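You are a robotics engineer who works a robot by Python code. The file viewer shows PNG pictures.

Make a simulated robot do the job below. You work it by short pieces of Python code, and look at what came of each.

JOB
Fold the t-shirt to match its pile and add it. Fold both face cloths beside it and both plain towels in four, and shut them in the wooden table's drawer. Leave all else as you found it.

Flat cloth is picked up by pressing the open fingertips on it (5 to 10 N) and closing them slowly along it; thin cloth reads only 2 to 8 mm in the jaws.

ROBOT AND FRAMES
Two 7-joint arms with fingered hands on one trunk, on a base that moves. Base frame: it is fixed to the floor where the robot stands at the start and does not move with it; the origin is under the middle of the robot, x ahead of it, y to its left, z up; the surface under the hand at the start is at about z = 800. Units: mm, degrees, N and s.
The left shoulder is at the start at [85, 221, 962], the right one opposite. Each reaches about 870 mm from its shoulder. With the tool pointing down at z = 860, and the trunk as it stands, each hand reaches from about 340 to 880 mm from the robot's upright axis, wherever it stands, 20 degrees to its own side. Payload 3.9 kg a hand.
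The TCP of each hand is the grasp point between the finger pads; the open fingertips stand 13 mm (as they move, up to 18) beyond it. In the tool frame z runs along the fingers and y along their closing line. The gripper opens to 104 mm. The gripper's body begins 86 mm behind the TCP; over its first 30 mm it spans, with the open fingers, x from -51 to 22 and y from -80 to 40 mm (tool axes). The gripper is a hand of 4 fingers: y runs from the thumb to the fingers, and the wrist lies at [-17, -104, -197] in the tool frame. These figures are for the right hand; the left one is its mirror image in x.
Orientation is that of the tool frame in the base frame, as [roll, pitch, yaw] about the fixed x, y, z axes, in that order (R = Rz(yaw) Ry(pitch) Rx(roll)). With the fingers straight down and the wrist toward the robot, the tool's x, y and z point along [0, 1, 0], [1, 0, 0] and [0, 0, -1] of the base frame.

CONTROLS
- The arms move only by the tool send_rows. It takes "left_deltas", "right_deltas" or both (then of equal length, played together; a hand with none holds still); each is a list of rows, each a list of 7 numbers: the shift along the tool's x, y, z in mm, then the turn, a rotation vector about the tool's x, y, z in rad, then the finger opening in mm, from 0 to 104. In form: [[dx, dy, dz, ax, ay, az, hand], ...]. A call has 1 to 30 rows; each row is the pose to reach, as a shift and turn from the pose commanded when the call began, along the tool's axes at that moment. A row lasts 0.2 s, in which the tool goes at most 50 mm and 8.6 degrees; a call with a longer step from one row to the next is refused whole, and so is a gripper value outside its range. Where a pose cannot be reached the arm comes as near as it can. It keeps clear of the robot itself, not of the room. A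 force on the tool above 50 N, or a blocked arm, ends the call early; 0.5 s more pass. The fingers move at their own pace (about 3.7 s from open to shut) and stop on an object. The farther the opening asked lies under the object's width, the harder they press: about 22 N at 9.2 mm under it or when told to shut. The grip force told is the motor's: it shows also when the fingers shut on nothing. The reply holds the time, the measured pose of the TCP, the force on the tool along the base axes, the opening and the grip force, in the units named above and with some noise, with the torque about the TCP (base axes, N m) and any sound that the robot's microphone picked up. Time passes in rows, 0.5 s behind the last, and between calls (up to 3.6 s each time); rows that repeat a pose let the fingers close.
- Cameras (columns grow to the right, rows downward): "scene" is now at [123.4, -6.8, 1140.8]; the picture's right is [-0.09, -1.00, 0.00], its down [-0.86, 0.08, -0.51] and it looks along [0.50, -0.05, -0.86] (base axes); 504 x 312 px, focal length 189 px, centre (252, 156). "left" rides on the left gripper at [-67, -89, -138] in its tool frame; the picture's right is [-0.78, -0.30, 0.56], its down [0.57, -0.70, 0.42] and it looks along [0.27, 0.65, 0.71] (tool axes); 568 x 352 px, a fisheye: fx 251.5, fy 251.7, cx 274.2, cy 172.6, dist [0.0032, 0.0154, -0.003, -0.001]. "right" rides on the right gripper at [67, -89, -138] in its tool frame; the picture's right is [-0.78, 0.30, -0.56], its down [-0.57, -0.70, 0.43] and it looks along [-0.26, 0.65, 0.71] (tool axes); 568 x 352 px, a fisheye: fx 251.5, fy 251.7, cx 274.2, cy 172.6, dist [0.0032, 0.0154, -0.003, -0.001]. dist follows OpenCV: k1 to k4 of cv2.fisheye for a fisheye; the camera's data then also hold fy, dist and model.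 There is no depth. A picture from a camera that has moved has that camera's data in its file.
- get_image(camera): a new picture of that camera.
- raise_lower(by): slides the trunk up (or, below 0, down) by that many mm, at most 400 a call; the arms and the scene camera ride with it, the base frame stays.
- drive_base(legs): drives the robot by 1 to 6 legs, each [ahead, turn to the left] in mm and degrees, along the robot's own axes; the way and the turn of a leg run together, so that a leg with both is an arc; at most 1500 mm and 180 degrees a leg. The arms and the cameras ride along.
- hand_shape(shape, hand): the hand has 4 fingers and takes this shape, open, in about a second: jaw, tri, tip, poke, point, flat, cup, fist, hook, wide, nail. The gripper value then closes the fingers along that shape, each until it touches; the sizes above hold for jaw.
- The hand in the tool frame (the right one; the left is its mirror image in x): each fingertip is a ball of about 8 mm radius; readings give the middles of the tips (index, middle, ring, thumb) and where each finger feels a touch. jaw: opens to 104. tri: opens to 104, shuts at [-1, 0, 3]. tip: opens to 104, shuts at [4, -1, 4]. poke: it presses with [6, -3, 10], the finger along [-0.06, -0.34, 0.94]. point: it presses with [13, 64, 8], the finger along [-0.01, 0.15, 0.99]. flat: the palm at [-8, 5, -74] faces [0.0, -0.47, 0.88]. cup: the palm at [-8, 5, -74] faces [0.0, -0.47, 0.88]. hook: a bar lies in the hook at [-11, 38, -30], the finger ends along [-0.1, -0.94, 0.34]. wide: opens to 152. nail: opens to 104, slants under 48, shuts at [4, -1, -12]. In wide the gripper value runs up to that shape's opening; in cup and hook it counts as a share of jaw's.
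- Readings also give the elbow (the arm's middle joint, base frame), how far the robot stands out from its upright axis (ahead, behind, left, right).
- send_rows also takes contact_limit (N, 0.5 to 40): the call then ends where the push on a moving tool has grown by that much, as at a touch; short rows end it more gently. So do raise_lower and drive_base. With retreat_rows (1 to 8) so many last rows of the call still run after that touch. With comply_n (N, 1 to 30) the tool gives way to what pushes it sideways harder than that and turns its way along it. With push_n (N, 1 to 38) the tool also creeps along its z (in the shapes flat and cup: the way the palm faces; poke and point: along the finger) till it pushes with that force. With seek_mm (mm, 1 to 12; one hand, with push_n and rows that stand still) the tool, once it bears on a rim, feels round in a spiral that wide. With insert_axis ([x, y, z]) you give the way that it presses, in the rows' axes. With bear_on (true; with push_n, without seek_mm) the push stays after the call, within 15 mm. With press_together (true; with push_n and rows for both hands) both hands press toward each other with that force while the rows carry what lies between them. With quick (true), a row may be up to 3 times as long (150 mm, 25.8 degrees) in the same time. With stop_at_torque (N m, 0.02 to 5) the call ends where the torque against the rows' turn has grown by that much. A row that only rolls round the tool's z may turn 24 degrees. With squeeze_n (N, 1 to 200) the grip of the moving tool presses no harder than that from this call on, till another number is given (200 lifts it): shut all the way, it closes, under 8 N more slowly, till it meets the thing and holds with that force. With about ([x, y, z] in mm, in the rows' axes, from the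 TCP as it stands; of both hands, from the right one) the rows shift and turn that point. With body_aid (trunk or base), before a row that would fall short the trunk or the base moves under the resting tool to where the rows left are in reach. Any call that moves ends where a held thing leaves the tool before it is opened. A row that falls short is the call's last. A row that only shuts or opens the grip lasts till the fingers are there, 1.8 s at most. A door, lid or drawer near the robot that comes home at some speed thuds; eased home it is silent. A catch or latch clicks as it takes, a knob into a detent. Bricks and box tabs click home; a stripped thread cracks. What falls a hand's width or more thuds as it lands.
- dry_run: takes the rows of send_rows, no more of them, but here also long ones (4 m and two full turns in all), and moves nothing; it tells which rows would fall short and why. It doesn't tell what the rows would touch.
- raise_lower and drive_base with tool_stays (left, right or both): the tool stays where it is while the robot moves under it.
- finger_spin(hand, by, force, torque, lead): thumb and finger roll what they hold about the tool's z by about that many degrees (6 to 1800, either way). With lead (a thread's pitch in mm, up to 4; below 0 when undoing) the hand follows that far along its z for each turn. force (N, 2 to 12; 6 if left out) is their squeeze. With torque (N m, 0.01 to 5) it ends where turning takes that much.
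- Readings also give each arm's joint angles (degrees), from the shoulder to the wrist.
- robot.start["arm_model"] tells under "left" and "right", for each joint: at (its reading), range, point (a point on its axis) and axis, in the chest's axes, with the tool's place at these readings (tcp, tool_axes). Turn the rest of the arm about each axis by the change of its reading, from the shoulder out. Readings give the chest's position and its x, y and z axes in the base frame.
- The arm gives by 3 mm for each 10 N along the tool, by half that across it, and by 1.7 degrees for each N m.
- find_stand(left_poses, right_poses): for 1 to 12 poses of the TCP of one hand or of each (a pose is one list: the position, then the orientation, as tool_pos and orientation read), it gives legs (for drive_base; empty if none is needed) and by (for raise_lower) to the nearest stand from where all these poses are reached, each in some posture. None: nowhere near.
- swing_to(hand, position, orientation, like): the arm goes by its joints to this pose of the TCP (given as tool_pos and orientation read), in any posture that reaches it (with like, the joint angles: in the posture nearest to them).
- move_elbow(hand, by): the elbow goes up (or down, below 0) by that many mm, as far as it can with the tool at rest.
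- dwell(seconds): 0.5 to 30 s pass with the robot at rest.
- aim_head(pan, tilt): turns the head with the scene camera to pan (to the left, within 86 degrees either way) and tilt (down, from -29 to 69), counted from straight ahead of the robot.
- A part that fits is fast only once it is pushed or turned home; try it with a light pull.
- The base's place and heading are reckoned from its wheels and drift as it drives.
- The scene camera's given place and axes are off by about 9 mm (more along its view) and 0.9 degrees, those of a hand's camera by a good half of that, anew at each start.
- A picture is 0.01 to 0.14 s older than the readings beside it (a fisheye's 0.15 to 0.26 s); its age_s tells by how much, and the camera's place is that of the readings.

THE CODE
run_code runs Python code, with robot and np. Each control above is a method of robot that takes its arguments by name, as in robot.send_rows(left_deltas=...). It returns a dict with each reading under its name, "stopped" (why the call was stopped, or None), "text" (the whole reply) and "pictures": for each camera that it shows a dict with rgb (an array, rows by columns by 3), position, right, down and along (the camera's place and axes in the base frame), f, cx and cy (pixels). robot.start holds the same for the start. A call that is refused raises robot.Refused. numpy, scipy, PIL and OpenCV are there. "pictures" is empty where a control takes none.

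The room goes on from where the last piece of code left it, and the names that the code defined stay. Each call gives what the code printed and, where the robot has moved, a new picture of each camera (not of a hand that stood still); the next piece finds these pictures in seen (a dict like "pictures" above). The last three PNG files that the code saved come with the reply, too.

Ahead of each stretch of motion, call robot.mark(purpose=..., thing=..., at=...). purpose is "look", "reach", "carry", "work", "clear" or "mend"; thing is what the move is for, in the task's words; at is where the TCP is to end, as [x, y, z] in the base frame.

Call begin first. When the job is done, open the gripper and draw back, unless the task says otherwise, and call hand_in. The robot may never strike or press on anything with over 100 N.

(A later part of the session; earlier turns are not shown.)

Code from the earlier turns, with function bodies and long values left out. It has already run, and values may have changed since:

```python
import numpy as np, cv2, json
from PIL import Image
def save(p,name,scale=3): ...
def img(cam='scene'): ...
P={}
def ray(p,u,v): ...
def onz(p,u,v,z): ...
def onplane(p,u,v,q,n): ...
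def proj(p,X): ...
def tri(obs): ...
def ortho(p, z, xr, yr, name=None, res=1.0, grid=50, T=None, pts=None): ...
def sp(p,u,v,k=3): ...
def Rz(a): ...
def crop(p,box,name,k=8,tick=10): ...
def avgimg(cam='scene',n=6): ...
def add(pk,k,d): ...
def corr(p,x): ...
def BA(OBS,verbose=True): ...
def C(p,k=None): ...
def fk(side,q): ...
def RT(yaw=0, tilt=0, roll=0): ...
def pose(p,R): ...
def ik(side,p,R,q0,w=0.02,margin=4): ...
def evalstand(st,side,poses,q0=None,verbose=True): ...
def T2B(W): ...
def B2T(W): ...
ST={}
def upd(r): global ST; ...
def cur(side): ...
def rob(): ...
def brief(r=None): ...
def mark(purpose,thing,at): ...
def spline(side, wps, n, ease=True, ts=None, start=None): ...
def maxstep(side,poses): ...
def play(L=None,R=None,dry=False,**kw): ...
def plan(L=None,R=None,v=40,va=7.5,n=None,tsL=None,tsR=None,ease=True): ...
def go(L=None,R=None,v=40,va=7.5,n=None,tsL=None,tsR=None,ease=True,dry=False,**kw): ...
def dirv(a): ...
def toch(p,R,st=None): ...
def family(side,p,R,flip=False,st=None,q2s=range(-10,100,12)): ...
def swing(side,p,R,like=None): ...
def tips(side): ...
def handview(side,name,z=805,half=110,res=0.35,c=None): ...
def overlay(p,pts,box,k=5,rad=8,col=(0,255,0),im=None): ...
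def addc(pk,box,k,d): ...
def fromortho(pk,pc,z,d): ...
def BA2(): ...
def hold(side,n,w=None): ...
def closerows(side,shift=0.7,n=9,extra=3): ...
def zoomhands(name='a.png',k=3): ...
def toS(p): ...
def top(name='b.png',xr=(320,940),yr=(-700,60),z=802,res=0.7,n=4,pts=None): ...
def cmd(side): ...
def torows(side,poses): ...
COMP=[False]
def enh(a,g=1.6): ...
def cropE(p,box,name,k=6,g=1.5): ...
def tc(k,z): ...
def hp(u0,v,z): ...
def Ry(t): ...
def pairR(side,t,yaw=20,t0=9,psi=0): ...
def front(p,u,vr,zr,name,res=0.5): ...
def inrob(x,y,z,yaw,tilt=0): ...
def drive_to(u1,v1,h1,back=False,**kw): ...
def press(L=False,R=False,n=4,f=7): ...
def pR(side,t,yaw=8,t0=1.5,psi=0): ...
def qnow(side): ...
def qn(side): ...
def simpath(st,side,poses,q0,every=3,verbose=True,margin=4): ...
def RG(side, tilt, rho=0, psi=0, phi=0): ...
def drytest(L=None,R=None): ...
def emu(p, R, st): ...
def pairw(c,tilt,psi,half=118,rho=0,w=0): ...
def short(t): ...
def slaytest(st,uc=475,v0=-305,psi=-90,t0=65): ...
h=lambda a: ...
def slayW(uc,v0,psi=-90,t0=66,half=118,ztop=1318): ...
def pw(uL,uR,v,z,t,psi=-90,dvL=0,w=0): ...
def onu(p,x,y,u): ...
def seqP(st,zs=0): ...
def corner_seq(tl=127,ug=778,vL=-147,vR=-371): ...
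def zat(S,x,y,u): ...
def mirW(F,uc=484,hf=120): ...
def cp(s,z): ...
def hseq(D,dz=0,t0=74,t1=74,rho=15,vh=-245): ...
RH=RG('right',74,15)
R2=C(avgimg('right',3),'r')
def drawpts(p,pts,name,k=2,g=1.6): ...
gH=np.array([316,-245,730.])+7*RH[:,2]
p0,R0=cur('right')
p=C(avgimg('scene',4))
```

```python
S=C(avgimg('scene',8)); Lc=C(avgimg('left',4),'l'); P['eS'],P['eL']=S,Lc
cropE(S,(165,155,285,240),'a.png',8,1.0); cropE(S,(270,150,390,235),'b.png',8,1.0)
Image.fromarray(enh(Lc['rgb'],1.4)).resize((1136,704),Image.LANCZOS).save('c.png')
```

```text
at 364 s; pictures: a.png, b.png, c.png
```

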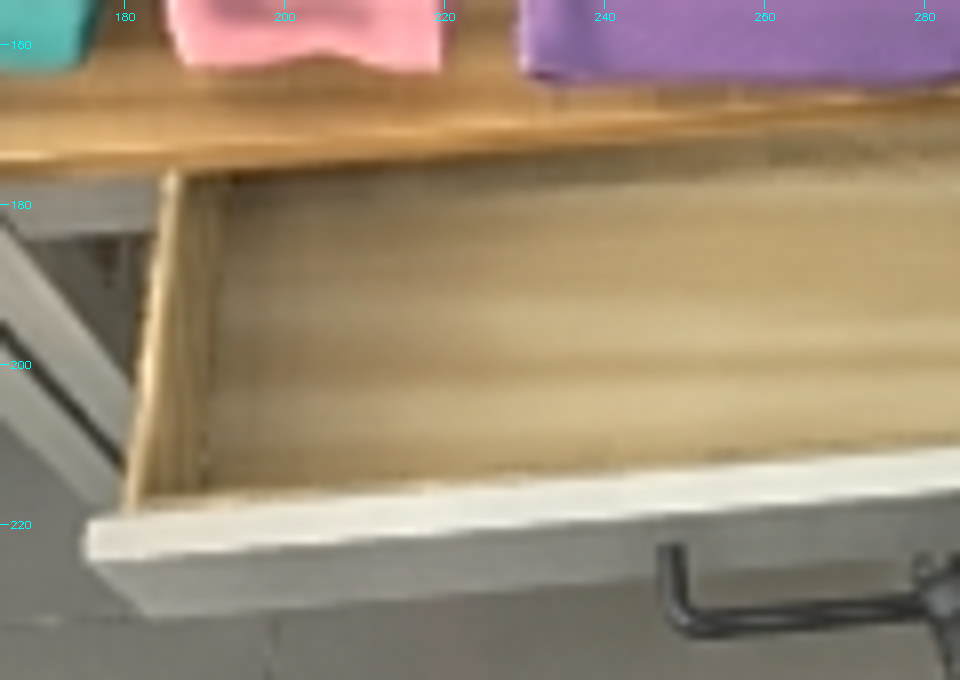

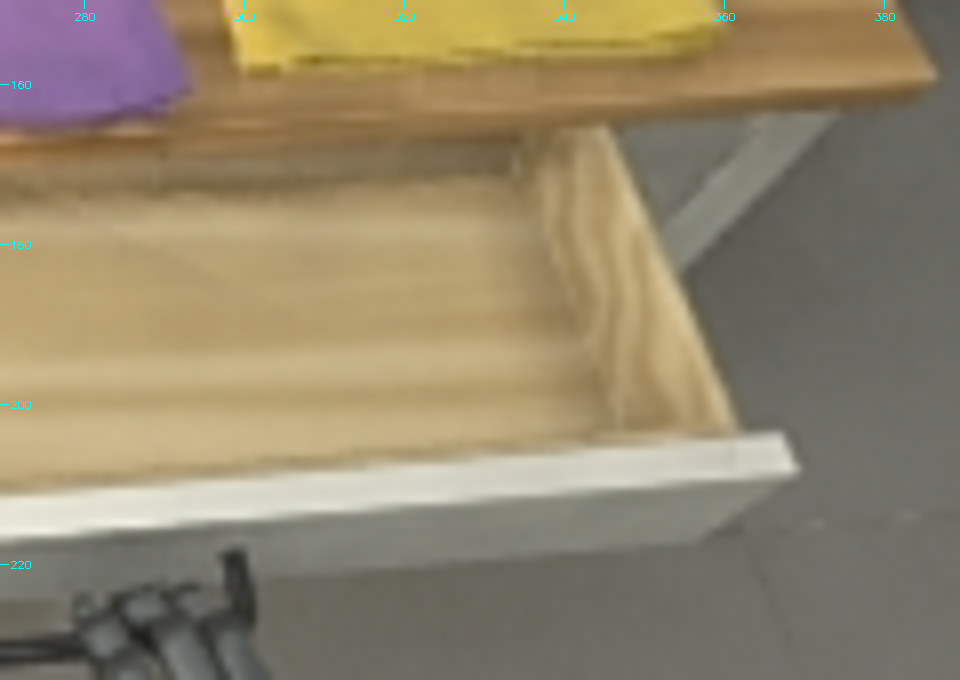

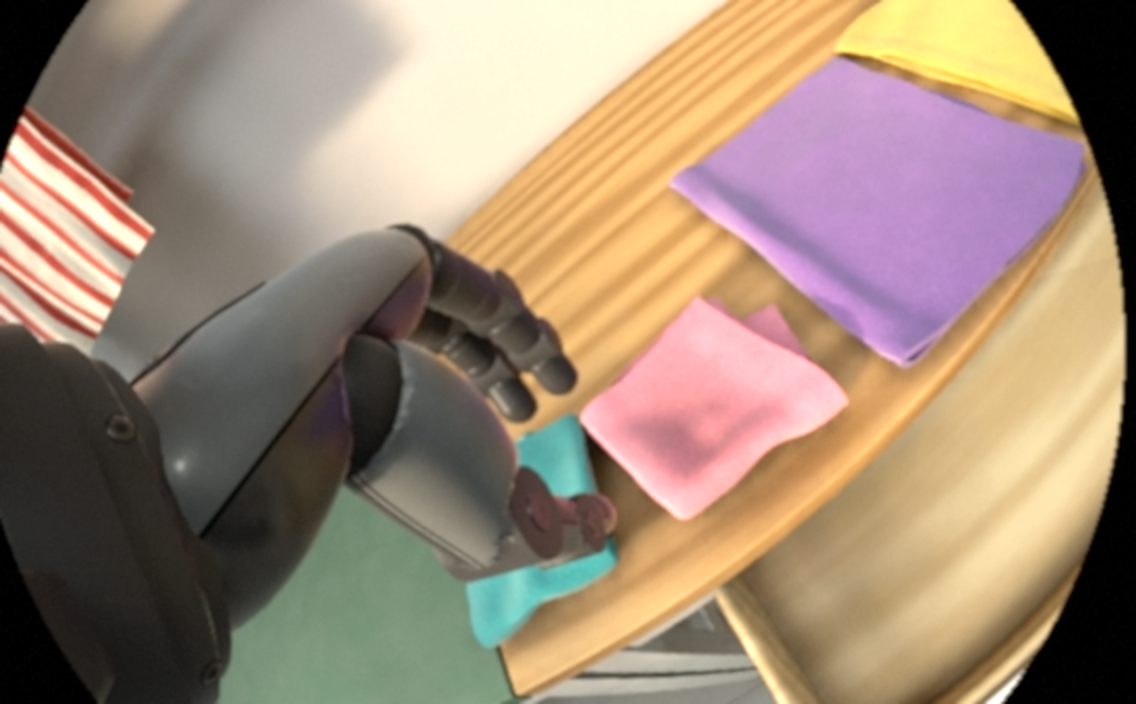

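```python
def onz_(p,x,y,z): return B2T(onplane(p,x,y,[0,0,z],[0,0,1]))
def onv(p,x,y,v): return B2T(onplane(p,x,y,T2B([0,v,0]),T2B([0,1,0])-T2B([0,0,0])))
print('front top outer L,R',onu(S,175,224.3,153).round(),onu(S,369.3,208,153).round())
print('front bottom L,R',onu(S,183.5,231.5,153).round(),onu(S,357.5,217,153).round())
for z in (755,765,775):
    print(z,'front inner',onz_(S,176,219.3,z).round(),onz_(S,367,203.5,z).round(),'side tops',onz_(S,181,217,z).round(),onz_(S,186,177,z).round(),onz_(S,360.5,203,z).round(),onz_(S,344,166,z).round())
for vv in (92,98,104): print('floorL',vv,onv(S,190,215,vv).round(),onv(S,193.5,178,vv).round())
for vv in (-515,-521,-527): print('floorR',vv,onv(S,347,202,vv).round(),onv(S,333.5,169,vv).round())
X,e=tri([(S,186,176.5),(Lc,359.5,298)]); print(B2T(X),e)
for z in (670,680,690): print(z,onz_(Lc,369,289,z).round(),onz_(Lc,415,350,z).round(), onz_(S,193.5,178,z).round(), onz_(S,190,215,z).round())
```

```text
front top outer L,R [153. 118. 772.] [ 153. -547.  762.]
front bottom L,R [153. 118. 677.] [ 153. -555.  657.]
755 front inner [175. 123. 755.] [ 172. -551.  755.] side tops [181. 107. 755.] [336. 107. 755.] [ 176. -528.  755.] [ 333. -527.  755.]
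765 front inner [171. 120. 765.] [ 168. -544.  765.] side tops [178. 104. 765.] [330. 104. 765.] [ 172. -522.  765.] [ 327. -520.  765.]
775 front inner [168. 116. 775.] [ 165. -537.  775.] side tops [174. 101. 775.] [325. 100. 775.] [ 169. -515.  775.] [ 322. -514.  775.]
floorL 92 [203.  92. 704.] [358.  92. 705.]
floorL 98 [210.  98. 683.] [370.  98. 683.]
floorL 104 [217. 104. 662.] [381. 104. 662.]
floorR -515 [ 204. -515.  695.] [ 358. -515.  692.]
floorR -521 [ 207. -521.  685.] [ 364. -521.  681.]
floorR -527 [ 211. -527.  674.] [ 370. -527.  670.]
[320.4  99.8 784.5] [2.6, 2.6]
670 [356. 105. 670.] [229.  97. 670.] [377. 102. 670.] [214. 102. 670.]
680 [353. 104. 680.] [229.  95. 680.] [371.  99. 680.] [211.  99. 680.]
690 [350. 102. 690.] [229.  94. 690.] [366.  96. 690.] [208.  96. 690.]
at 364 s; pictures: none, as the robot has not moved
```

```python
p0,R0=cur('right')
for D in (150,170):
    ps=spline('right',[(p0+[-D,2,0],R0,0),(p0+[-D,2,0]-35*R0[:,2],R0,30),(p0+[-D-20,-20,120],RG('right',45,15),30)],20,False,[.6,.75,1]); print(D,short(drytest(None,ps)))
```

```text
150 right hand would fall short: row 11, 12, 13, 14, 15, 16, 17, 18, 19, 20 (row 11: the arm would meet the robot's body; short by 9.0 mm and 0.0 degrees;
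170 right hand would fall short: row 10, 11, 12, 13, 14, 15, 16, 17, 18, 19, 20 (row 10: the arm would meet the robot's body; short by 15.0 mm and 0.0 deg
at 364 s; pictures: scene
```

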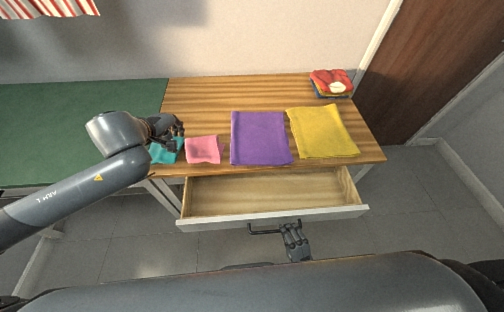

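```python
for D in (80,95,110):
  for back,sidev,rho in ((24,-6,15),(22,-14,25)):
    q1=p0+[-D-back,sidev,5]
    ps=spline('right',[(p0+[-D,2,0],R0,0),(q1,RG('right',72,rho),28),(q1+[-4,-25,75],RG('right',62,rho+5),30),([150,-290,880],RG('right',30,15),40)],24,False,[.35,.5,.75,1]); print(D,back,short(drytest(None,ps)))
```

```text
80 24 right hand would fall short: row 22, 23, 24 (row 22: joint 1, 4 at its end (1 is at the shoulder); short by 16.0 mm and 3.0 degrees; another posture o
80 22 right hand would fall short: row 22, 23, 24 (row 22: joint 1, 4 at its end (1 is at the shoulder); short by 10.0 mm and 2.0 degrees; another posture o
95 24 right hand would fall short: row 22, 23, 24 (row 22: joint 1, 4 at its end (1 is at the shoulder); short by 16.0 mm and 3.0 degrees; another posture o
95 22 right hand would fall short: row 22, 23, 24 (row 22: joint 1, 4 at its end (1 is at the shoulder); short by 10.0 mm and 2.0 degrees; another posture o
110 24 right hand would fall short: row 12, 22, 23, 24 (row 12: the arm would meet the robot's body; short by 4.0 mm and 0.0 degrees; another posture of the 
110 22 right hand would fall short: row 22, 23, 24 (row 22: joint 1, 4 at its end (1 is at the shoulder); short by 11.0 mm and 2.0 degrees; another posture o
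at 364 s; pictures: scene
```

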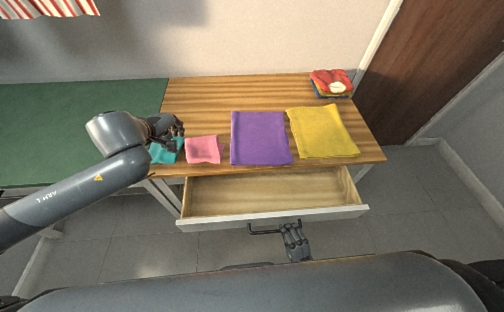

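```python
go(None,[(p0+[-110,0,1.5],R0,0)],v=20,contact_limit=9)
brief(); print([l for l in ST['text'].split('\n') if 'touch' in l or 'sound' in l])
S=C(avgimg('scene',6)); ortho(S,808,(300,700),(-620,0),'a.png',T=T2B,res=0.6)
```

```text
t 369.3 stopped None rob [-157.6 -104.3    0.2 1202.3]
  l [345.9  86.1 959.8] z [0.14, -0.02, -0.99] yaw -7.9 F [0.1, 0.2, -0.3] w 40.3 g 0.2 q [15, 70, -34, 139, 26, -67, 60] elb [ -12.  381. 1100.]
  r [  13.8 -241.4  725. ] z [0.92, 0.26, -0.28] yaw 0.5 F [2.2, 5.7, -9.0] w 0.7 g 22.1 q [-47, 19, -41, 78, 10, 86, -14] elb [-299. -380. 1003.]
   | right_touch: [[8.6, 3.9, -1.9], [-8.3, -1.3, -4.6], -, [1.6, -8.7, -4.6]]
   | right joints allow a turn about the tool's z of: [0.0, -200.0]
['right_touch: [[8.6, 3.9, -1.9], [-8.3, -1.3, -4.6], -, [1.6, -8.7, -4.6]]']
at 369 s; pictures: scene, right, a.png
```

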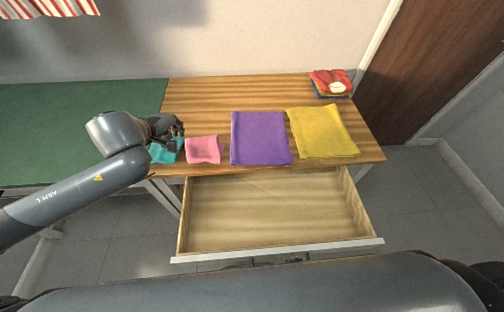

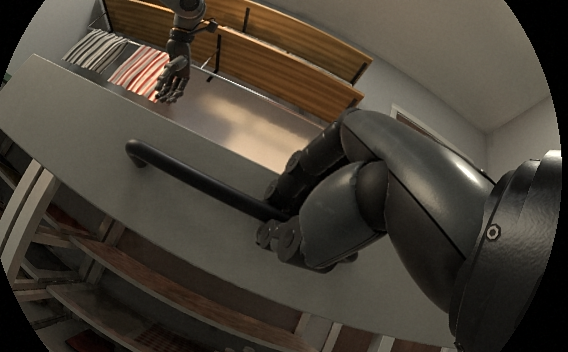

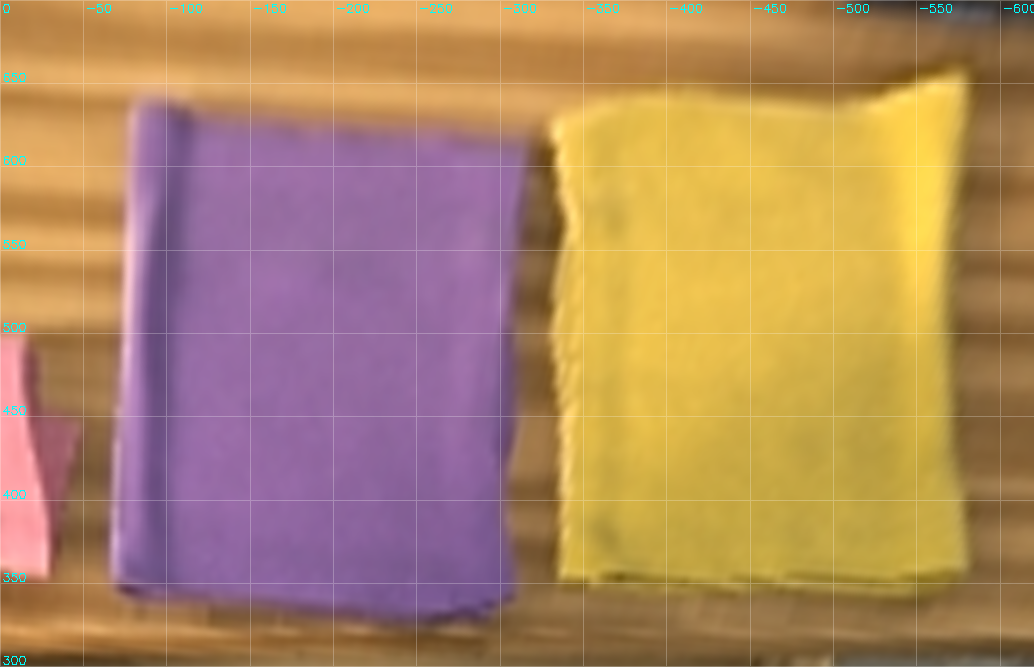

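```python
p0,R0=cur('right'); ps_=-3.5
PL=np.array([486,-112,880.]); PR=np.array([474,-272,880.])
RLp,RRp=pR('left',0,8,2,ps_),pR('right',0,8,1,ps_)
q1=p0+[-22,-14,3]
wr=[(q1,RG('right',72,25),28),(q1+[-4,-25,80],RG('right',66,30),30),([200,-300,880],RG('right',52,20),44),([400,-280,905],RT(8,15),50),(PR,RRp,50)]
ps=spline('right',wr,30,False,[.1,.3,.55,.85,1]); print(short(drytest(None,ps)))
print(simpath(rob(),'right',ps,qn('right'),every=3)[:2])
```

```text
every row is in reach
r 2 [  -8. -255.  728.] err 0.0 0.0 q [-47.  26. -42.  78.   8.  87.  -7.] elb [-297. -414. 1012.] wr [-203. -354.  682.]
r 5 [ -11. -269.  761.] err 0.0 0.0 q [-53.  33. -40.  89.   8.  82.  -3.] elb [-316. -437. 1047.] wr [-204. -374.  723.]
r 8 [ -12. -280.  808.] err 0.0 0.0 q [-61.  40. -37. 103.   8.  76.  -0.] elb [-332. -462. 1094.] wr [-202. -393.  778.]
r 11 [  45. -291.  842.] err 0.0 0.0 q [-62.  52. -37. 122.  24.  62. -10.] elb [-313. -508. 1125.] wr [-154. -393.  836.]
r 14 [ 154. -299.  871.] err 0.0 0.0 q [-58.  45. -25. 135.  35.  34. -13.] elb [-313. -491. 1096.] wr [ -50. -388.  887.]
r 17 [ 237. -299.  886.] err 0.0 0.0 q [-50.  22. -17. 140.  30.  -2. -13.] elb [-306. -403. 1017.] wr [  35. -378.  940.]
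r 20 [ 307. -292.  897.] err 0.0 0.0 q [-32.   6. -15. 138.  10. -35.  -3.] elb [-224. -340.  944.] wr [ 120. -358.  999.]
r 23 [ 371. -284.  904.] err 0.0 0.0 q [-10.   2. -14. 128.  -1. -60.   4.] elb [-112. -331.  913.] wr [ 208. -332. 1048.]
r 26 [ 427. -277.  901.] err 0.0 0.0 q [  8.   2. -11. 114.  -2. -74.   7.] elb [ -18. -329.  920.] wr [ 292. -311. 1076.]
r 29 [ 474. -272.  880.] err 0.0 0.0 q [ 21.   2.  -8.  97.  -1. -79.  11.] elb [  48. -324.  942.] wr [ 368. -297. 1075.]
(np.float64(0.06844944164179066), np.float64(14.050236002642938))
at 369 s; pictures: scene
```

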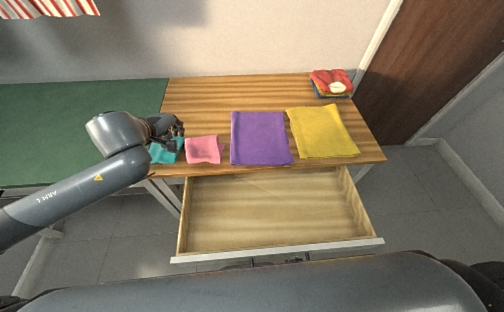

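```python
q1=p0+[-27,-20,2]
wr=[(q1,RG('right',72,27),28),(q1+[-2,-22,80],RG('right',66,32),30),([200,-300,880],RG('right',52,20),44),([400,-280,905],RT(8,15),50),(PR,RRp,50)]
pl0,Rl0=cur('left')
wl=[(pl0,Rl0,40),(pl0+[5,-5,0],Rl0,40),([390,20,950],RT(-9,6),44),([465,-85,910],RT(-11,3),50),(PL,RLp,50)]
ts=[.12,.3,.56,.84,1]
l,r=plan(wl,wr,v=42,va=8,tsL=ts,tsR=ts); t=short(drytest(l,r)); print(len(l),t)
if 'every row' in t:
    mark('clear',"wooden table's drawer",q1)
    play(None,hold('right',1,28))
    mark('reach','plain towels',PR)
    l,r=plan(wl,wr,v=42,va=8,tsL=ts,tsR=ts); play(l,r); brief()
    Lc=C(avgimg('left',3),'l'); Rc=C(avgimg('right',3),'r')
    a=ortho(Lc,808,(300,680),(-340,-40),None,T=T2B,res=0.6,grid=20,pts=tips('left')); b=ortho(Rc,808,(300,680),(-340,-40),None,T=T2B,res=0.6,grid=20,pts=tips('right'))
    Image.fromarray(enh(np.hstack([a,b]),1.2)).save('a.png')
```

```text
36 REF the rows must be a list of 1 to 30 entries
at 369 s; pictures: none, as the robot has not moved
```

```python
def dry(l,r):
    n=len(l or r); idx=sorted(set(np.linspace(0,n-1,min(n,30)).round().astype(int)))
    return short(drytest([l[i] for i in idx] if l else None,[r[i] for i in idx] if r else None))
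ts=[.1,.26,.55,.86,1]
l,r=plan(wl,wr,v=46,va=8.3,tsL=ts,tsR=ts); t=dry(l,r); print(len(l),t)
if 'every row' in t:
    mark('clear',"wooden table's drawer",q1)
    play(None,hold('right',1,28))
    mark('reach','plain towels',PR)
    l,r=plan(wl,wr,v=46,va=8.3,tsL=ts,tsR=ts); play(l,r); brief()
    Lc=C(avgimg('left',3),'l'); Rc=C(avgimg('right',3),'r')
    a=ortho(Lc,808,(300,680),(-340,-40),None,T=T2B,res=0.6,grid=20,pts=tips('left')); b=ortho(Rc,808,(300,680),(-340,-40),None,T=T2B,res=0.6,grid=20,pts=tips('right'))
    Image.fromarray(enh(np.hstack([a,b]),1.2)).save('a.png')
```

```text
29 every row is in reach
t 377.8 stopped None rob [-157.6 -104.3    0.2 1202.8]
  l [ 485.8 -112.1  879.5] z [0.03, -0.0, -1.0] yaw -11.4 F [-0.4, 0.5, 0.0] w 48.8 g 0.0 q [49, 27, -59, 89, 24, -68, 57] elb [ 156.  192. 1046.]
  r [ 469.7 -275.7  887. ] z [0.02, 0.0, -1.0] yaw 4.6 F [0.6, -0.5, -0.3] w 48.8 g 0.1 q [21, 14, -16, 100, 8, -80, 20] elb [  50. -378.  949.]
   | left joints allow a turn about the tool's z of: [100.0, -30.0]
   | right joints allow a turn about the tool's z of: [20.0, -140.0]
at 378 s; pictures: scene, right, left, a.png
```

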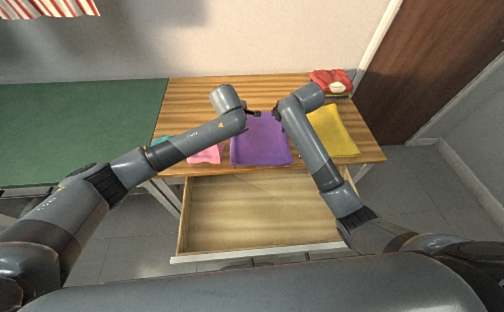

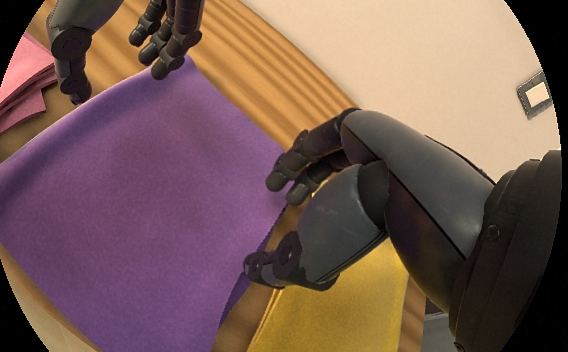

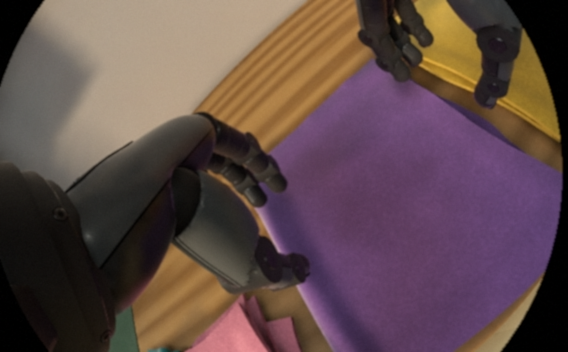

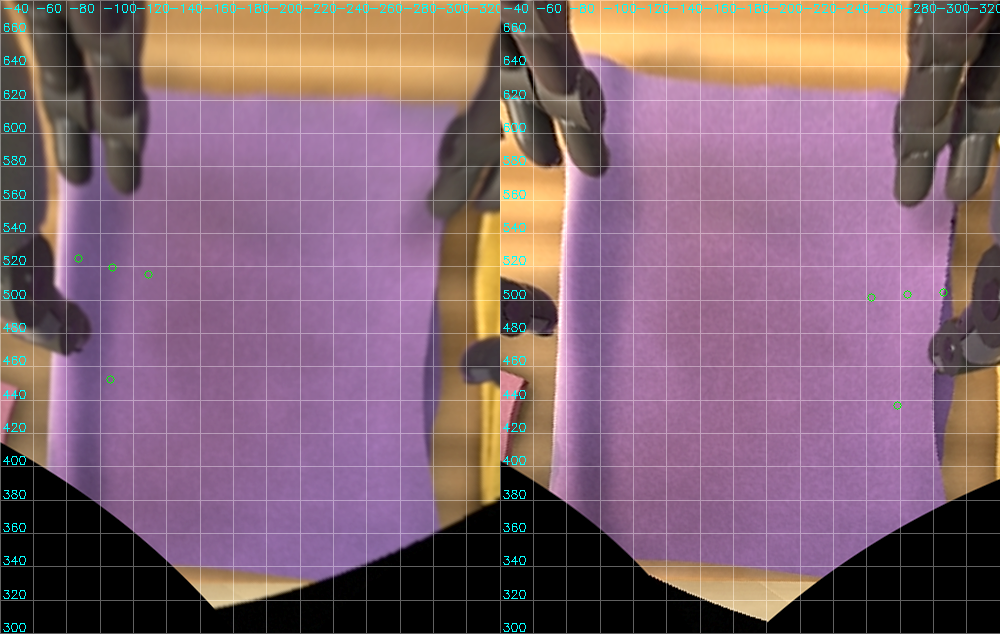

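```python
ps_=-2.5
RLp,RRp=pR('left',0,8,2,ps_),pR('right',0,8,1,ps_)
mark('reach','plain towels',(484,-114,816))
go([([484,-114,822],RLp,50)],[([479,-270,825],RRp,50)],v=22)
mark('work','plain towels',(484,-114,816))
press(True,True,5,8); brief()
play(closerows('left',0,10),closerows('right',0,10),push_n=8); brief()
Lc=C(avgimg('left',2),'l'); Rc=C(avgimg('right',2),'r')
o=Image.new('RGB',(1136,704))
o.paste(Image.fromarray(enh(Lc['rgb'],1.6)).crop((230,0,514,352)).resize((568,704),Image.LANCZOS),(0,0)); o.paste(Image.fromarray(enh(Rc['rgb'],1.6)).crop((40,0,324,352)).resize((568,704),Image.LANCZOS),(568,0)); o.save('a.png')
```

```text
t 380.5 stopped None rob [-157.6 -104.3    0.2 1203.3]
  l [ 484.1 -114.5  815.8] z [0.04, -0.0, -1.0] yaw -11.0 F [-0.7, 0.3, 8.1] w 49.6 g 0.0 q [46, 24, -63, 82, 18, -61, 60] elb [ 145.  181. 1028.]
  r [ 479.4 -269.8  819.8] z [0.03, 0.0, -1.0] yaw 5.1 F [0.7, -1.7, 7.3] w 49.6 g 0.0 q [19, 13, -18, 91, 6, -68, 21] elb [  40. -373.  944.]
   | left_mean force: [-0.34, 0.35, 4.19]
   | right_mean force: [0.81, -1.27, 4.32]
   | left joints allow a turn about the tool's z of: [90.0, -30.0]
   | right joints allow a turn about the tool's z of: [10.0, -110.0]
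t 384.2 stopped None rob [-157.6 -104.3    0.2 1203.3]
  l [ 484.4 -115.2  814.4] z [0.04, -0.01, -1.0] yaw -10.6 F [0.7, -0.8, 8.3] w 9.6 g 22.2 q [46, 23, -63, 81, 18, -60, 60] elb [ 143.  180. 1026.]
  r [ 480.4 -268.1  819.2] z [0.03, 0.0, -1.0] yaw 5.4 F [1.5, 1.6, 9.4] w 14.8 g 22.4 q [19, 13, -18, 91, 6, -67, 20] elb [  40. -372.  944.]
   | left_mean force: [0.42, -0.8, 7.61]
   | right_mean force: [1.3, 1.2, 7.71]
   | left joints allow a turn about the tool's z of: [90.0, -30.0]
   | right joints allow a turn about the tool's z of: [10.0, -110.0]
at 384 s; pictures: scene, right, left, a.png
```

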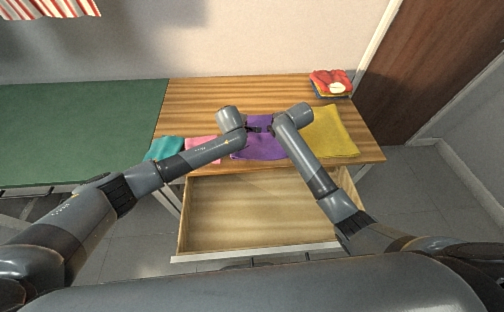

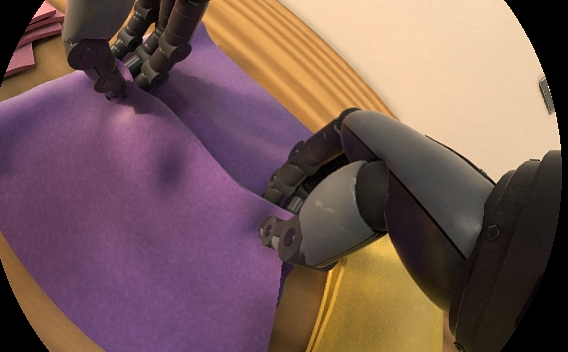

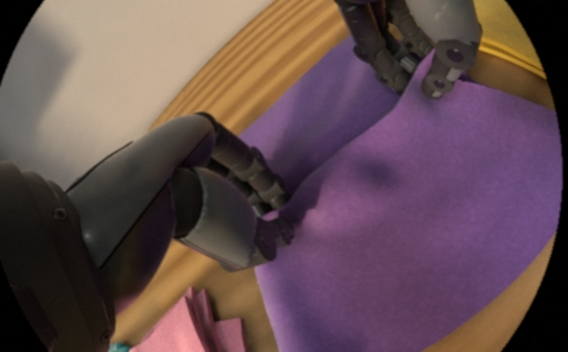

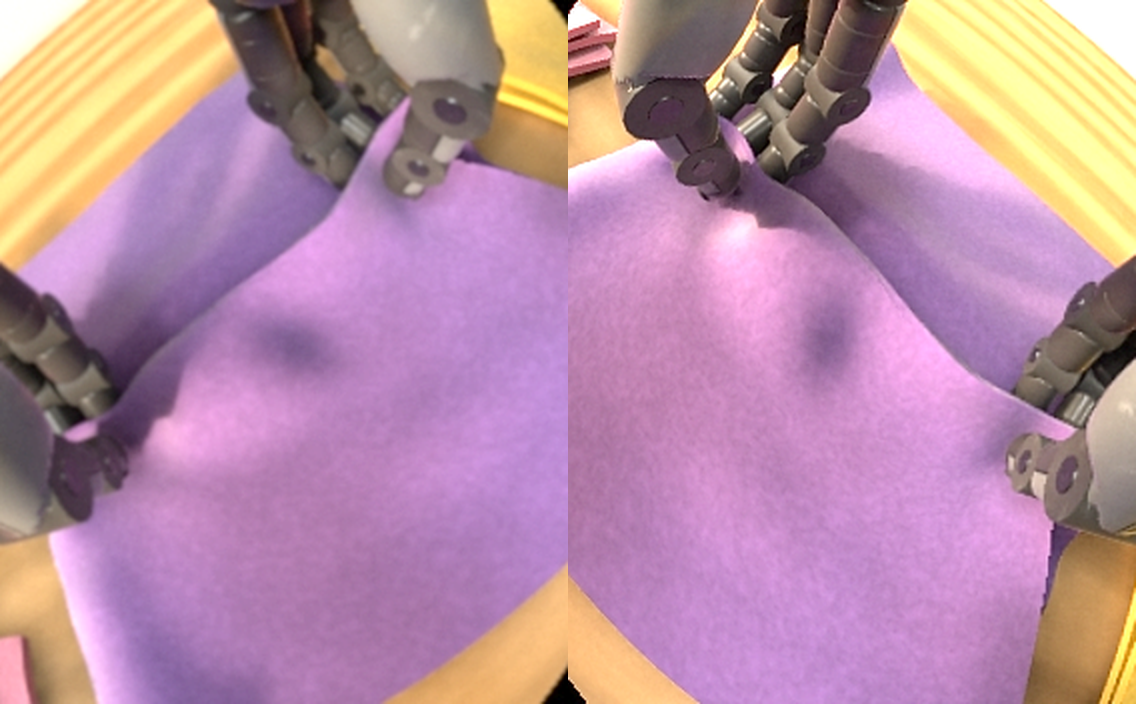

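```python
def pairH(c,t,psi=0,half=78,yaw=8,w=0,t0=1.5):
    lat=dirv(psi+90)
    return {sd:(np.array(c,float)+sg*half*lat,pR(sd,t,yaw,t0,psi),w) for sd,sg in(('left',1),('right',-1))}
mark('carry','plain towels',(470,-114,985))
W=[pairH([481,-192,900],2,-2,78),pairH([470,-192,975],8,-1,79)]
COMP[0]=True
try: go([w['left'] for w in W],[w['right'] for w in W],v=22)
finally: COMP[0]=False
brief()
Lc=C(avgimg('left',3),'l'); Rc=C(avgimg('right',3),'r')
Image.fromarray(enh(Lc['rgb'],1.6)).resize((1136,704),Image.LANCZOS).save('a.png'); Image.fromarray(enh(Rc['rgb'],1.6)).resize((1136,704),Image.LANCZOS).save('b.png')
S=C(avgimg('scene',4)); cropE(S,(200,85,320,185),'c.png',8,1.3)
```

```text
t 386.7 stopped None rob [-157.6 -104.3    0.2 1202.4]
  l [ 471.9 -113.1  974. ] z [0.16, -0.01, -0.99] yaw -9.3 F [1.3, -3.7, -0.9] w 5.2 g 21.8 q [51, 30, -54, 102, 20, -79, 60] elb [ 161.  207. 1061.]
  r [ 470.  -271.   974.1] z [0.16, 0.0, -0.99] yaw 7.3 F [-1.1, 3.1, -0.6] w 11.1 g 23.1 q [24, 15, -14, 110, 8, -84, 18] elb [  63. -382.  957.]
   | left joints allow a turn about the tool's z of: [140.0, -30.0]
   | right joints allow a turn about the tool's z of: [10.0, -210.0]
at 389 s; pictures: scene, right, left, a.png, b.png, c.png
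```

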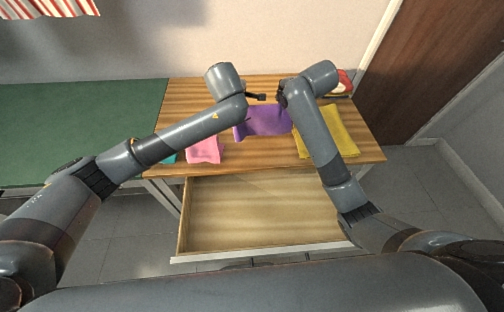

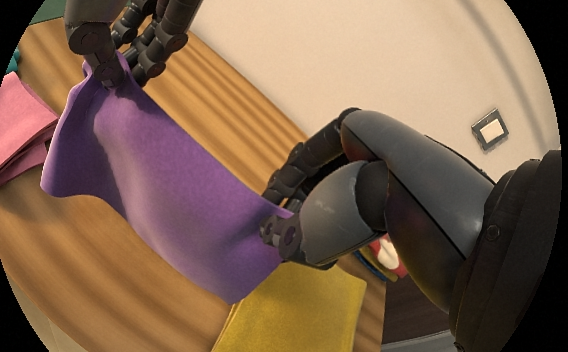

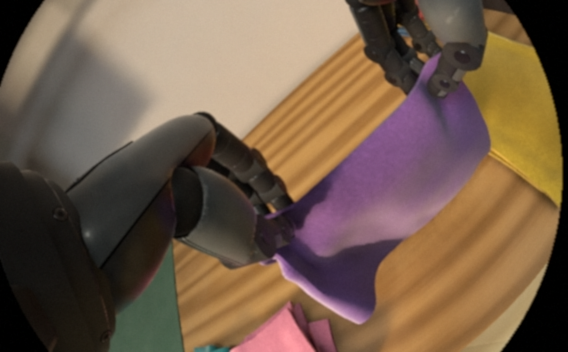

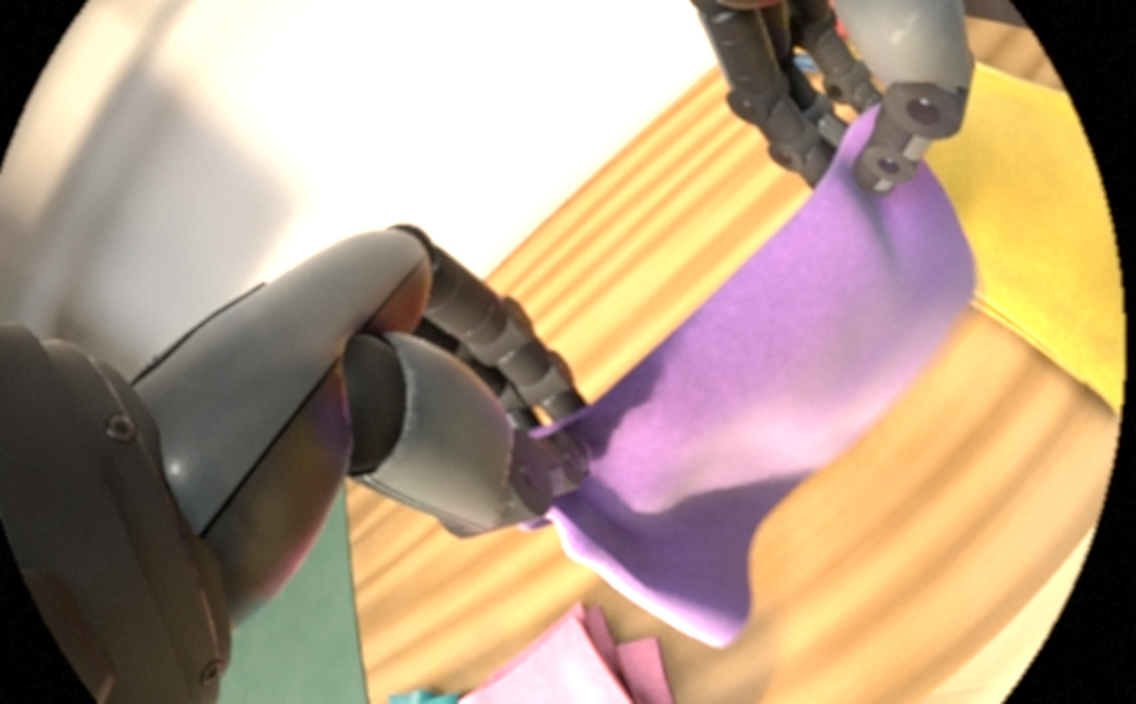

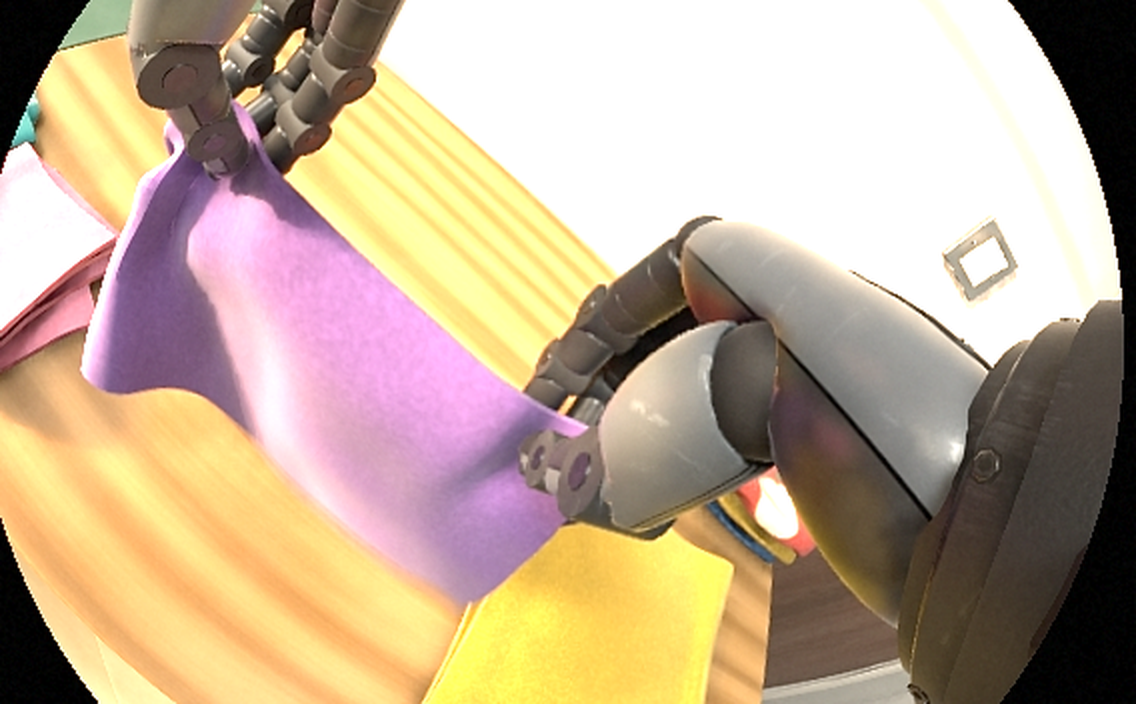

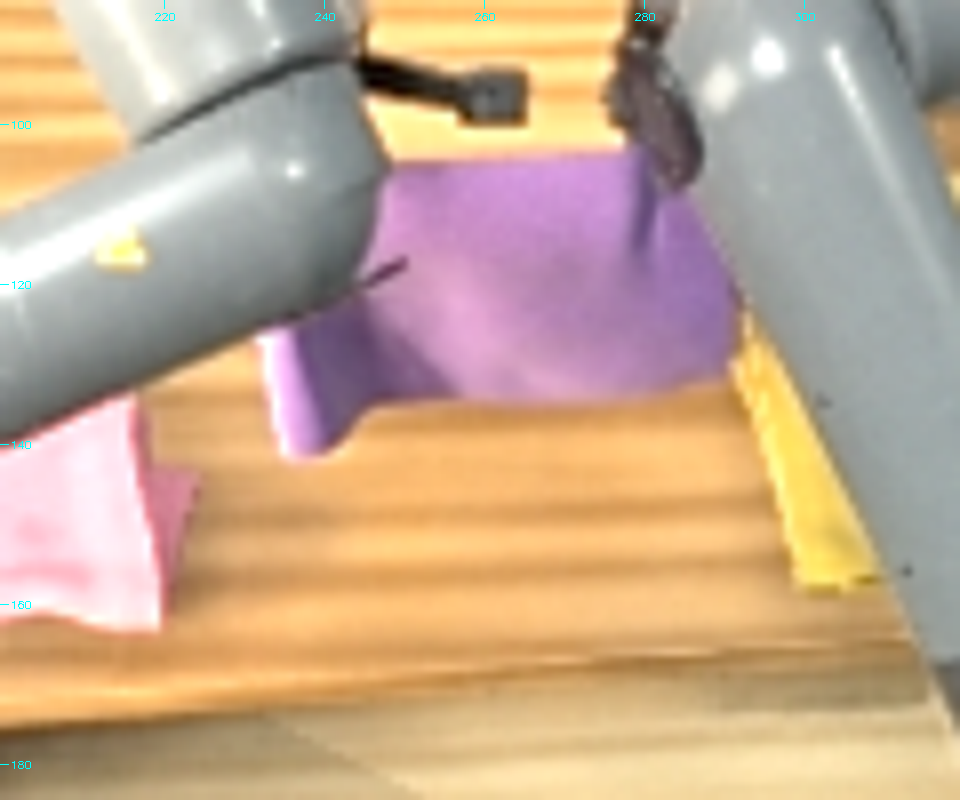

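```python
vc=-85; hf=77.5
W=[pairH([345,-115,955],12,0,hf),pairH([290,vc,895],13,0,hf),pairH([286,vc,835],13,0,hf)]
W2=[pairH([262,vc,803],13,0,hf),pairH([150,vc,720],13,0,hf)]
l,r=plan([w['left'] for w in W+W2],[w['right'] for w in W+W2],v=26); print(len(l),dry(l,r))
l,r=plan([w['left'] for w in W],[w['right'] for w in W],v=24)
mark('carry','plain towels',W2[-1]['left'][0])
play(l,r); brief()
Lc=C(avgimg('left',3),'l'); Rc=C(avgimg('right',3),'r'); P['fL'],P['fR']=Lc,Rc
Image.fromarray(enh(Lc['rgb'],1.4)).resize((1136,704),Image.LANCZOS).save('a.png'); Image.fromarray(enh(Rc['rgb'],1.4)).resize((1136,704),Image.LANCZOS).save('b.png')
S=C(avgimg('scene',4)); cropE(S,(170,140,310,260),'c.png',7,1.3)
```

```text
27 every row is in reach
t 392.8 stopped None rob [-157.7 -104.2    0.2 1202. ]
  l [286.4  -6.5 835.4] z [0.25, -0.01, -0.97] yaw -8.4 F [0.9, -3.1, -0.5] w 5.2 g 22.1 q [13, 54, -65, 130, -19, -67, 78] elb [ -16.  334. 1020.]
  r [ 286.4 -163.2  835.1] z [0.24, -0.01, -0.97] yaw 7.8 F [-0.7, 2.8, -0.7] w 11.1 g 22.1 q [-12, 17, -45, 123, -30, -64, 41] elb [-132. -390.  922.]
   | left joints allow a turn about the tool's z of: [90.0, -30.0]
   | right joints allow a turn about the tool's z of: [20.0, -270.0]
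at 395 s; pictures: scene, right, left, a.png, b.png, c.png
```

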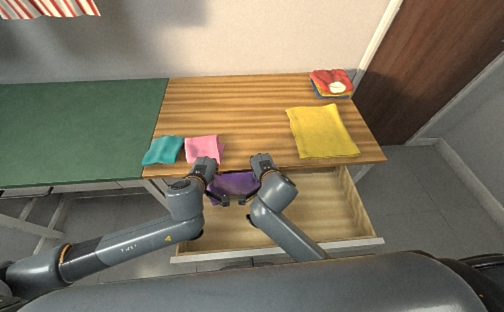

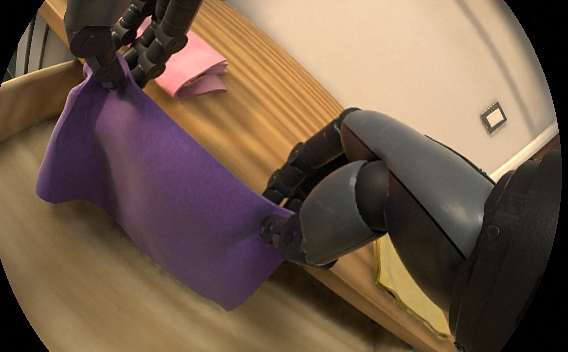

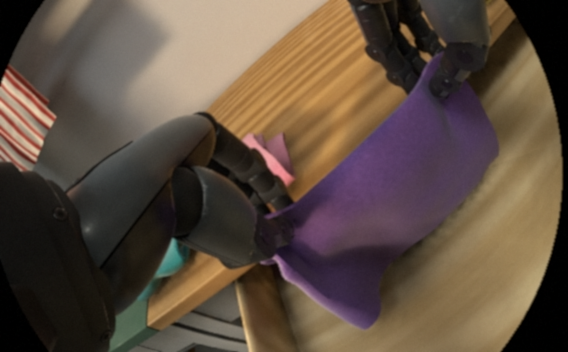

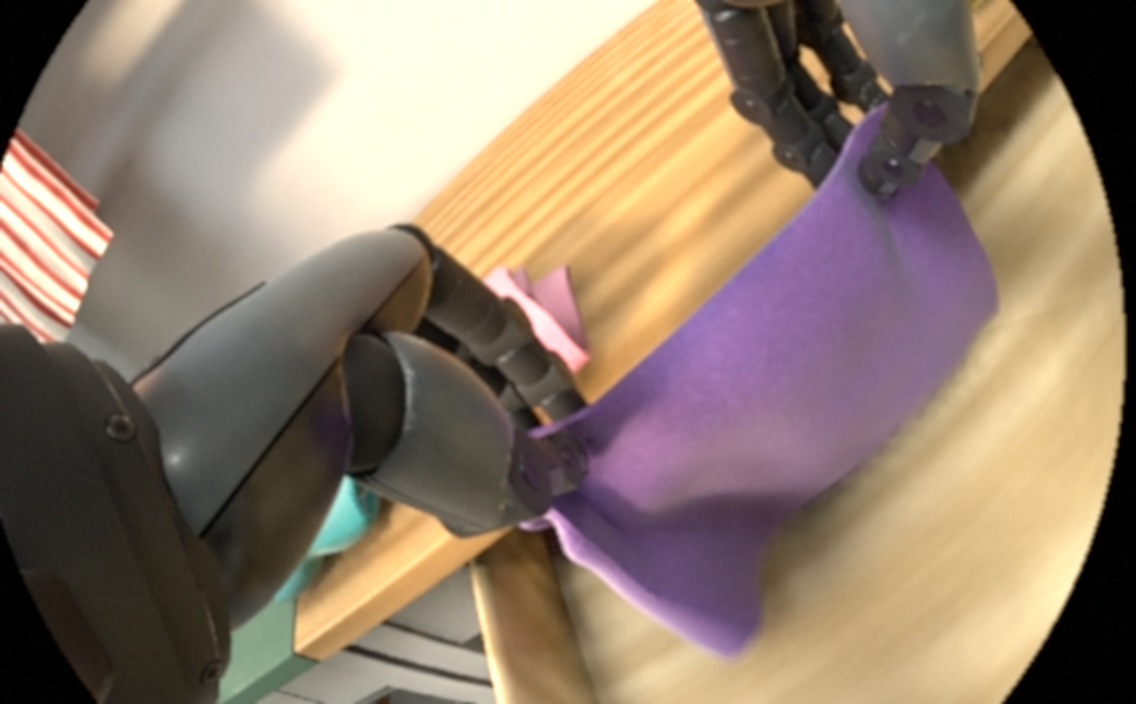

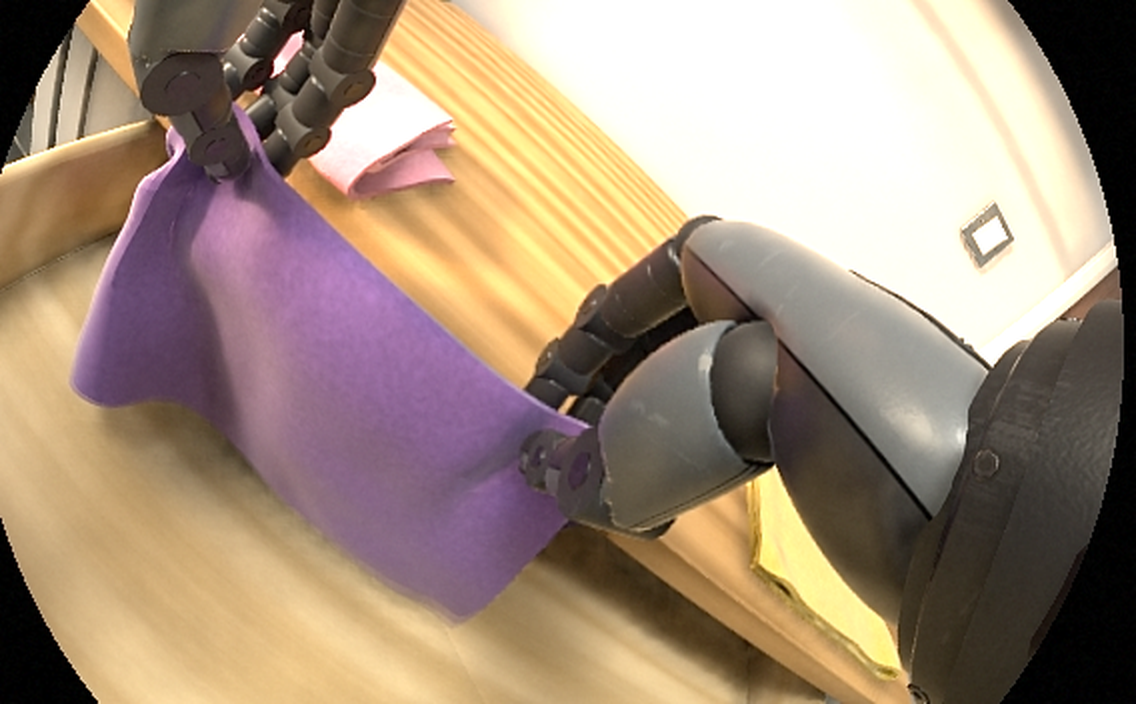

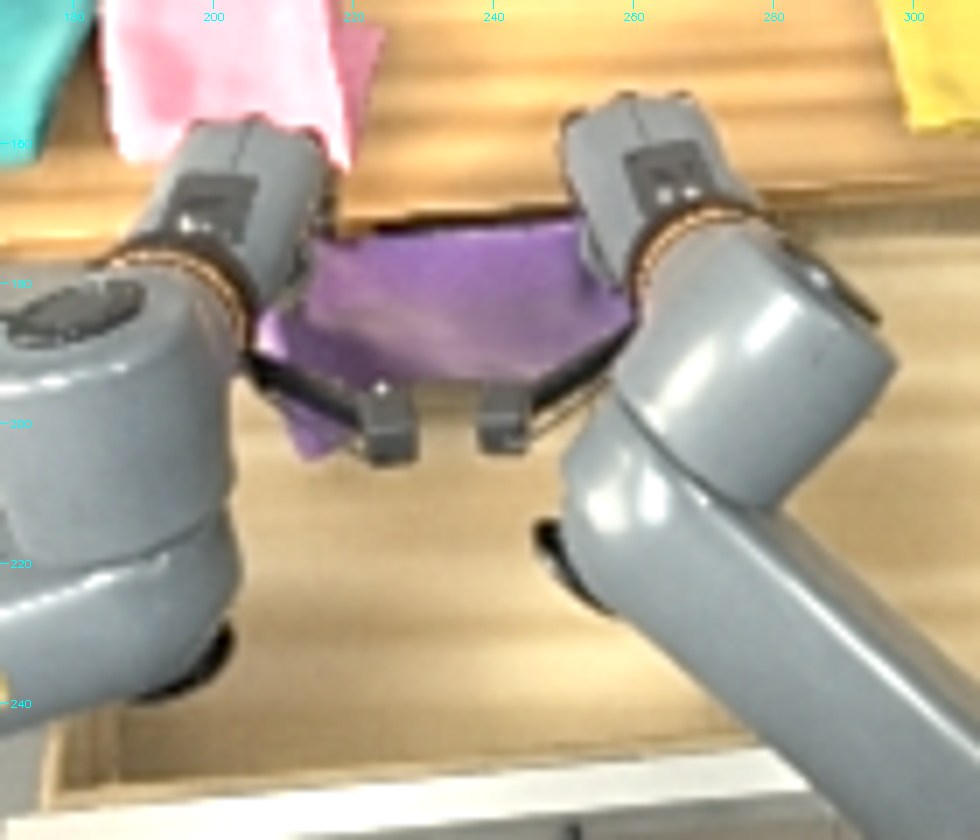

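```python
h=lambda a:a/2-0.25
for nm,o in (('flare',[(Lc,733,657),(Rc,76,388)]),('Rcorner',[(Lc,998,308),(Rc,457,621)])):
    X,e=tri([(p,h(x),h(y)) for p,x,y in o]); print(nm,B2T(X).round(1),e)
for z in (675,680,685,690,695):
    print(z,'Rcam',[onz_(Rc,h(x),h(y),z).round()[:2].tolist() for x,y in ((2,289),(105,237))],'Lcam',[onz_(Lc,h(x),h(y),z).round()[:2].tolist() for x,y in ((592,690),(551,550))])
for z in (755,760,765,770):
    print(z,'top Rcam',[onz_(Rc,h(x),h(y),z).round()[:2].tolist() for x,y in ((2,176),(150,122))],'Lcam',[onz_(Lc,h(x),h(y),z).round()[:2].tolist() for x,y in ((508,700),(483,565))])
```

```text
flare [237.5  15.2 687.1] [3.0, 3.0]
Rcorner [ 279.2 -218.5  693. ] [3.2, 3.2]
675 Rcam [[242.0, 104.0], [322.0, 103.0]] Lcam [[265.0, 106.0], [378.0, 101.0]]
680 Rcam [[241.0, 100.0], [319.0, 99.0]] Lcam [[264.0, 103.0], [374.0, 98.0]]
685 Rcam [[239.0, 96.0], [316.0, 95.0]] Lcam [[262.0, 100.0], [370.0, 95.0]]
690 Rcam [[238.0, 92.0], [313.0, 91.0]] Lcam [[260.0, 97.0], [366.0, 92.0]]
695 Rcam [[236.0, 88.0], [310.0, 87.0]] Lcam [[258.0, 94.0], [362.0, 89.0]]
755 top Rcam [[248.0, 104.0], [347.0, 108.0]] Lcam [[250.0, 105.0], [334.0, 101.0]]
760 top Rcam [[245.0, 98.0], [342.0, 102.0]] Lcam [[247.0, 101.0], [329.0, 97.0]]
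765 top Rcam [[243.0, 92.0], [337.0, 96.0]] Lcam [[245.0, 97.0], [325.0, 93.0]]
770 top Rcam [[241.0, 87.0], [332.0, 90.0]] Lcam [[242.0, 92.0], [320.0, 89.0]]
at 395 s; pictures: none, as the robot has not moved
```

```python
hf=77
W=[pairH([309,vc+10,836],16,0,hf),pairH([304,vc+9,822],16,0,hf),pairH([258,vc-6,812],16,0,hf),pairH([228,vc-10,792],14,0,hf)]
l,r=plan([w['left'] for w in W],[w['right'] for w in W],v=14)
mark('work','plain towels',(138,vc+67,718))
play(l,r); brief()
Lc=C(avgimg('left',3),'l'); Rc=C(avgimg('right',3),'r')
Image.fromarray(enh(Lc['rgb'],1.4)).resize((1136,704),Image.LANCZOS).save('a.png'); Image.fromarray(enh(Rc['rgb'],1.4)).resize((1136,704),Image.LANCZOS).save('b.png')
```

```text
t 398.5 stopped None rob [-157.6 -104.3    0.2 1201.7]
  l [228.6 -18.1 790.9] z [0.27, -0.0, -0.96] yaw -8.2 F [0.4, -1.1, -0.2] w 5.2 g 21.9 q [5, 51, -71, 126, -34, -66, 84] elb [ -55.  327. 1001.]
  r [ 228.  -172.2  791.5] z [0.27, 0.01, -0.96] yaw 8.6 F [0.0, 0.8, -0.5] w 11.1 g 22.3 q [-24, 23, -48, 123, -41, -51, 50] elb [-196. -413.  945.]
   | left joints allow a turn about the tool's z of: [110.0, -30.0]
   | right joints allow a turn about the tool's z of: [20.0, -300.0]
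at 398 s; pictures: scene, right, left, a.png, b.png
```

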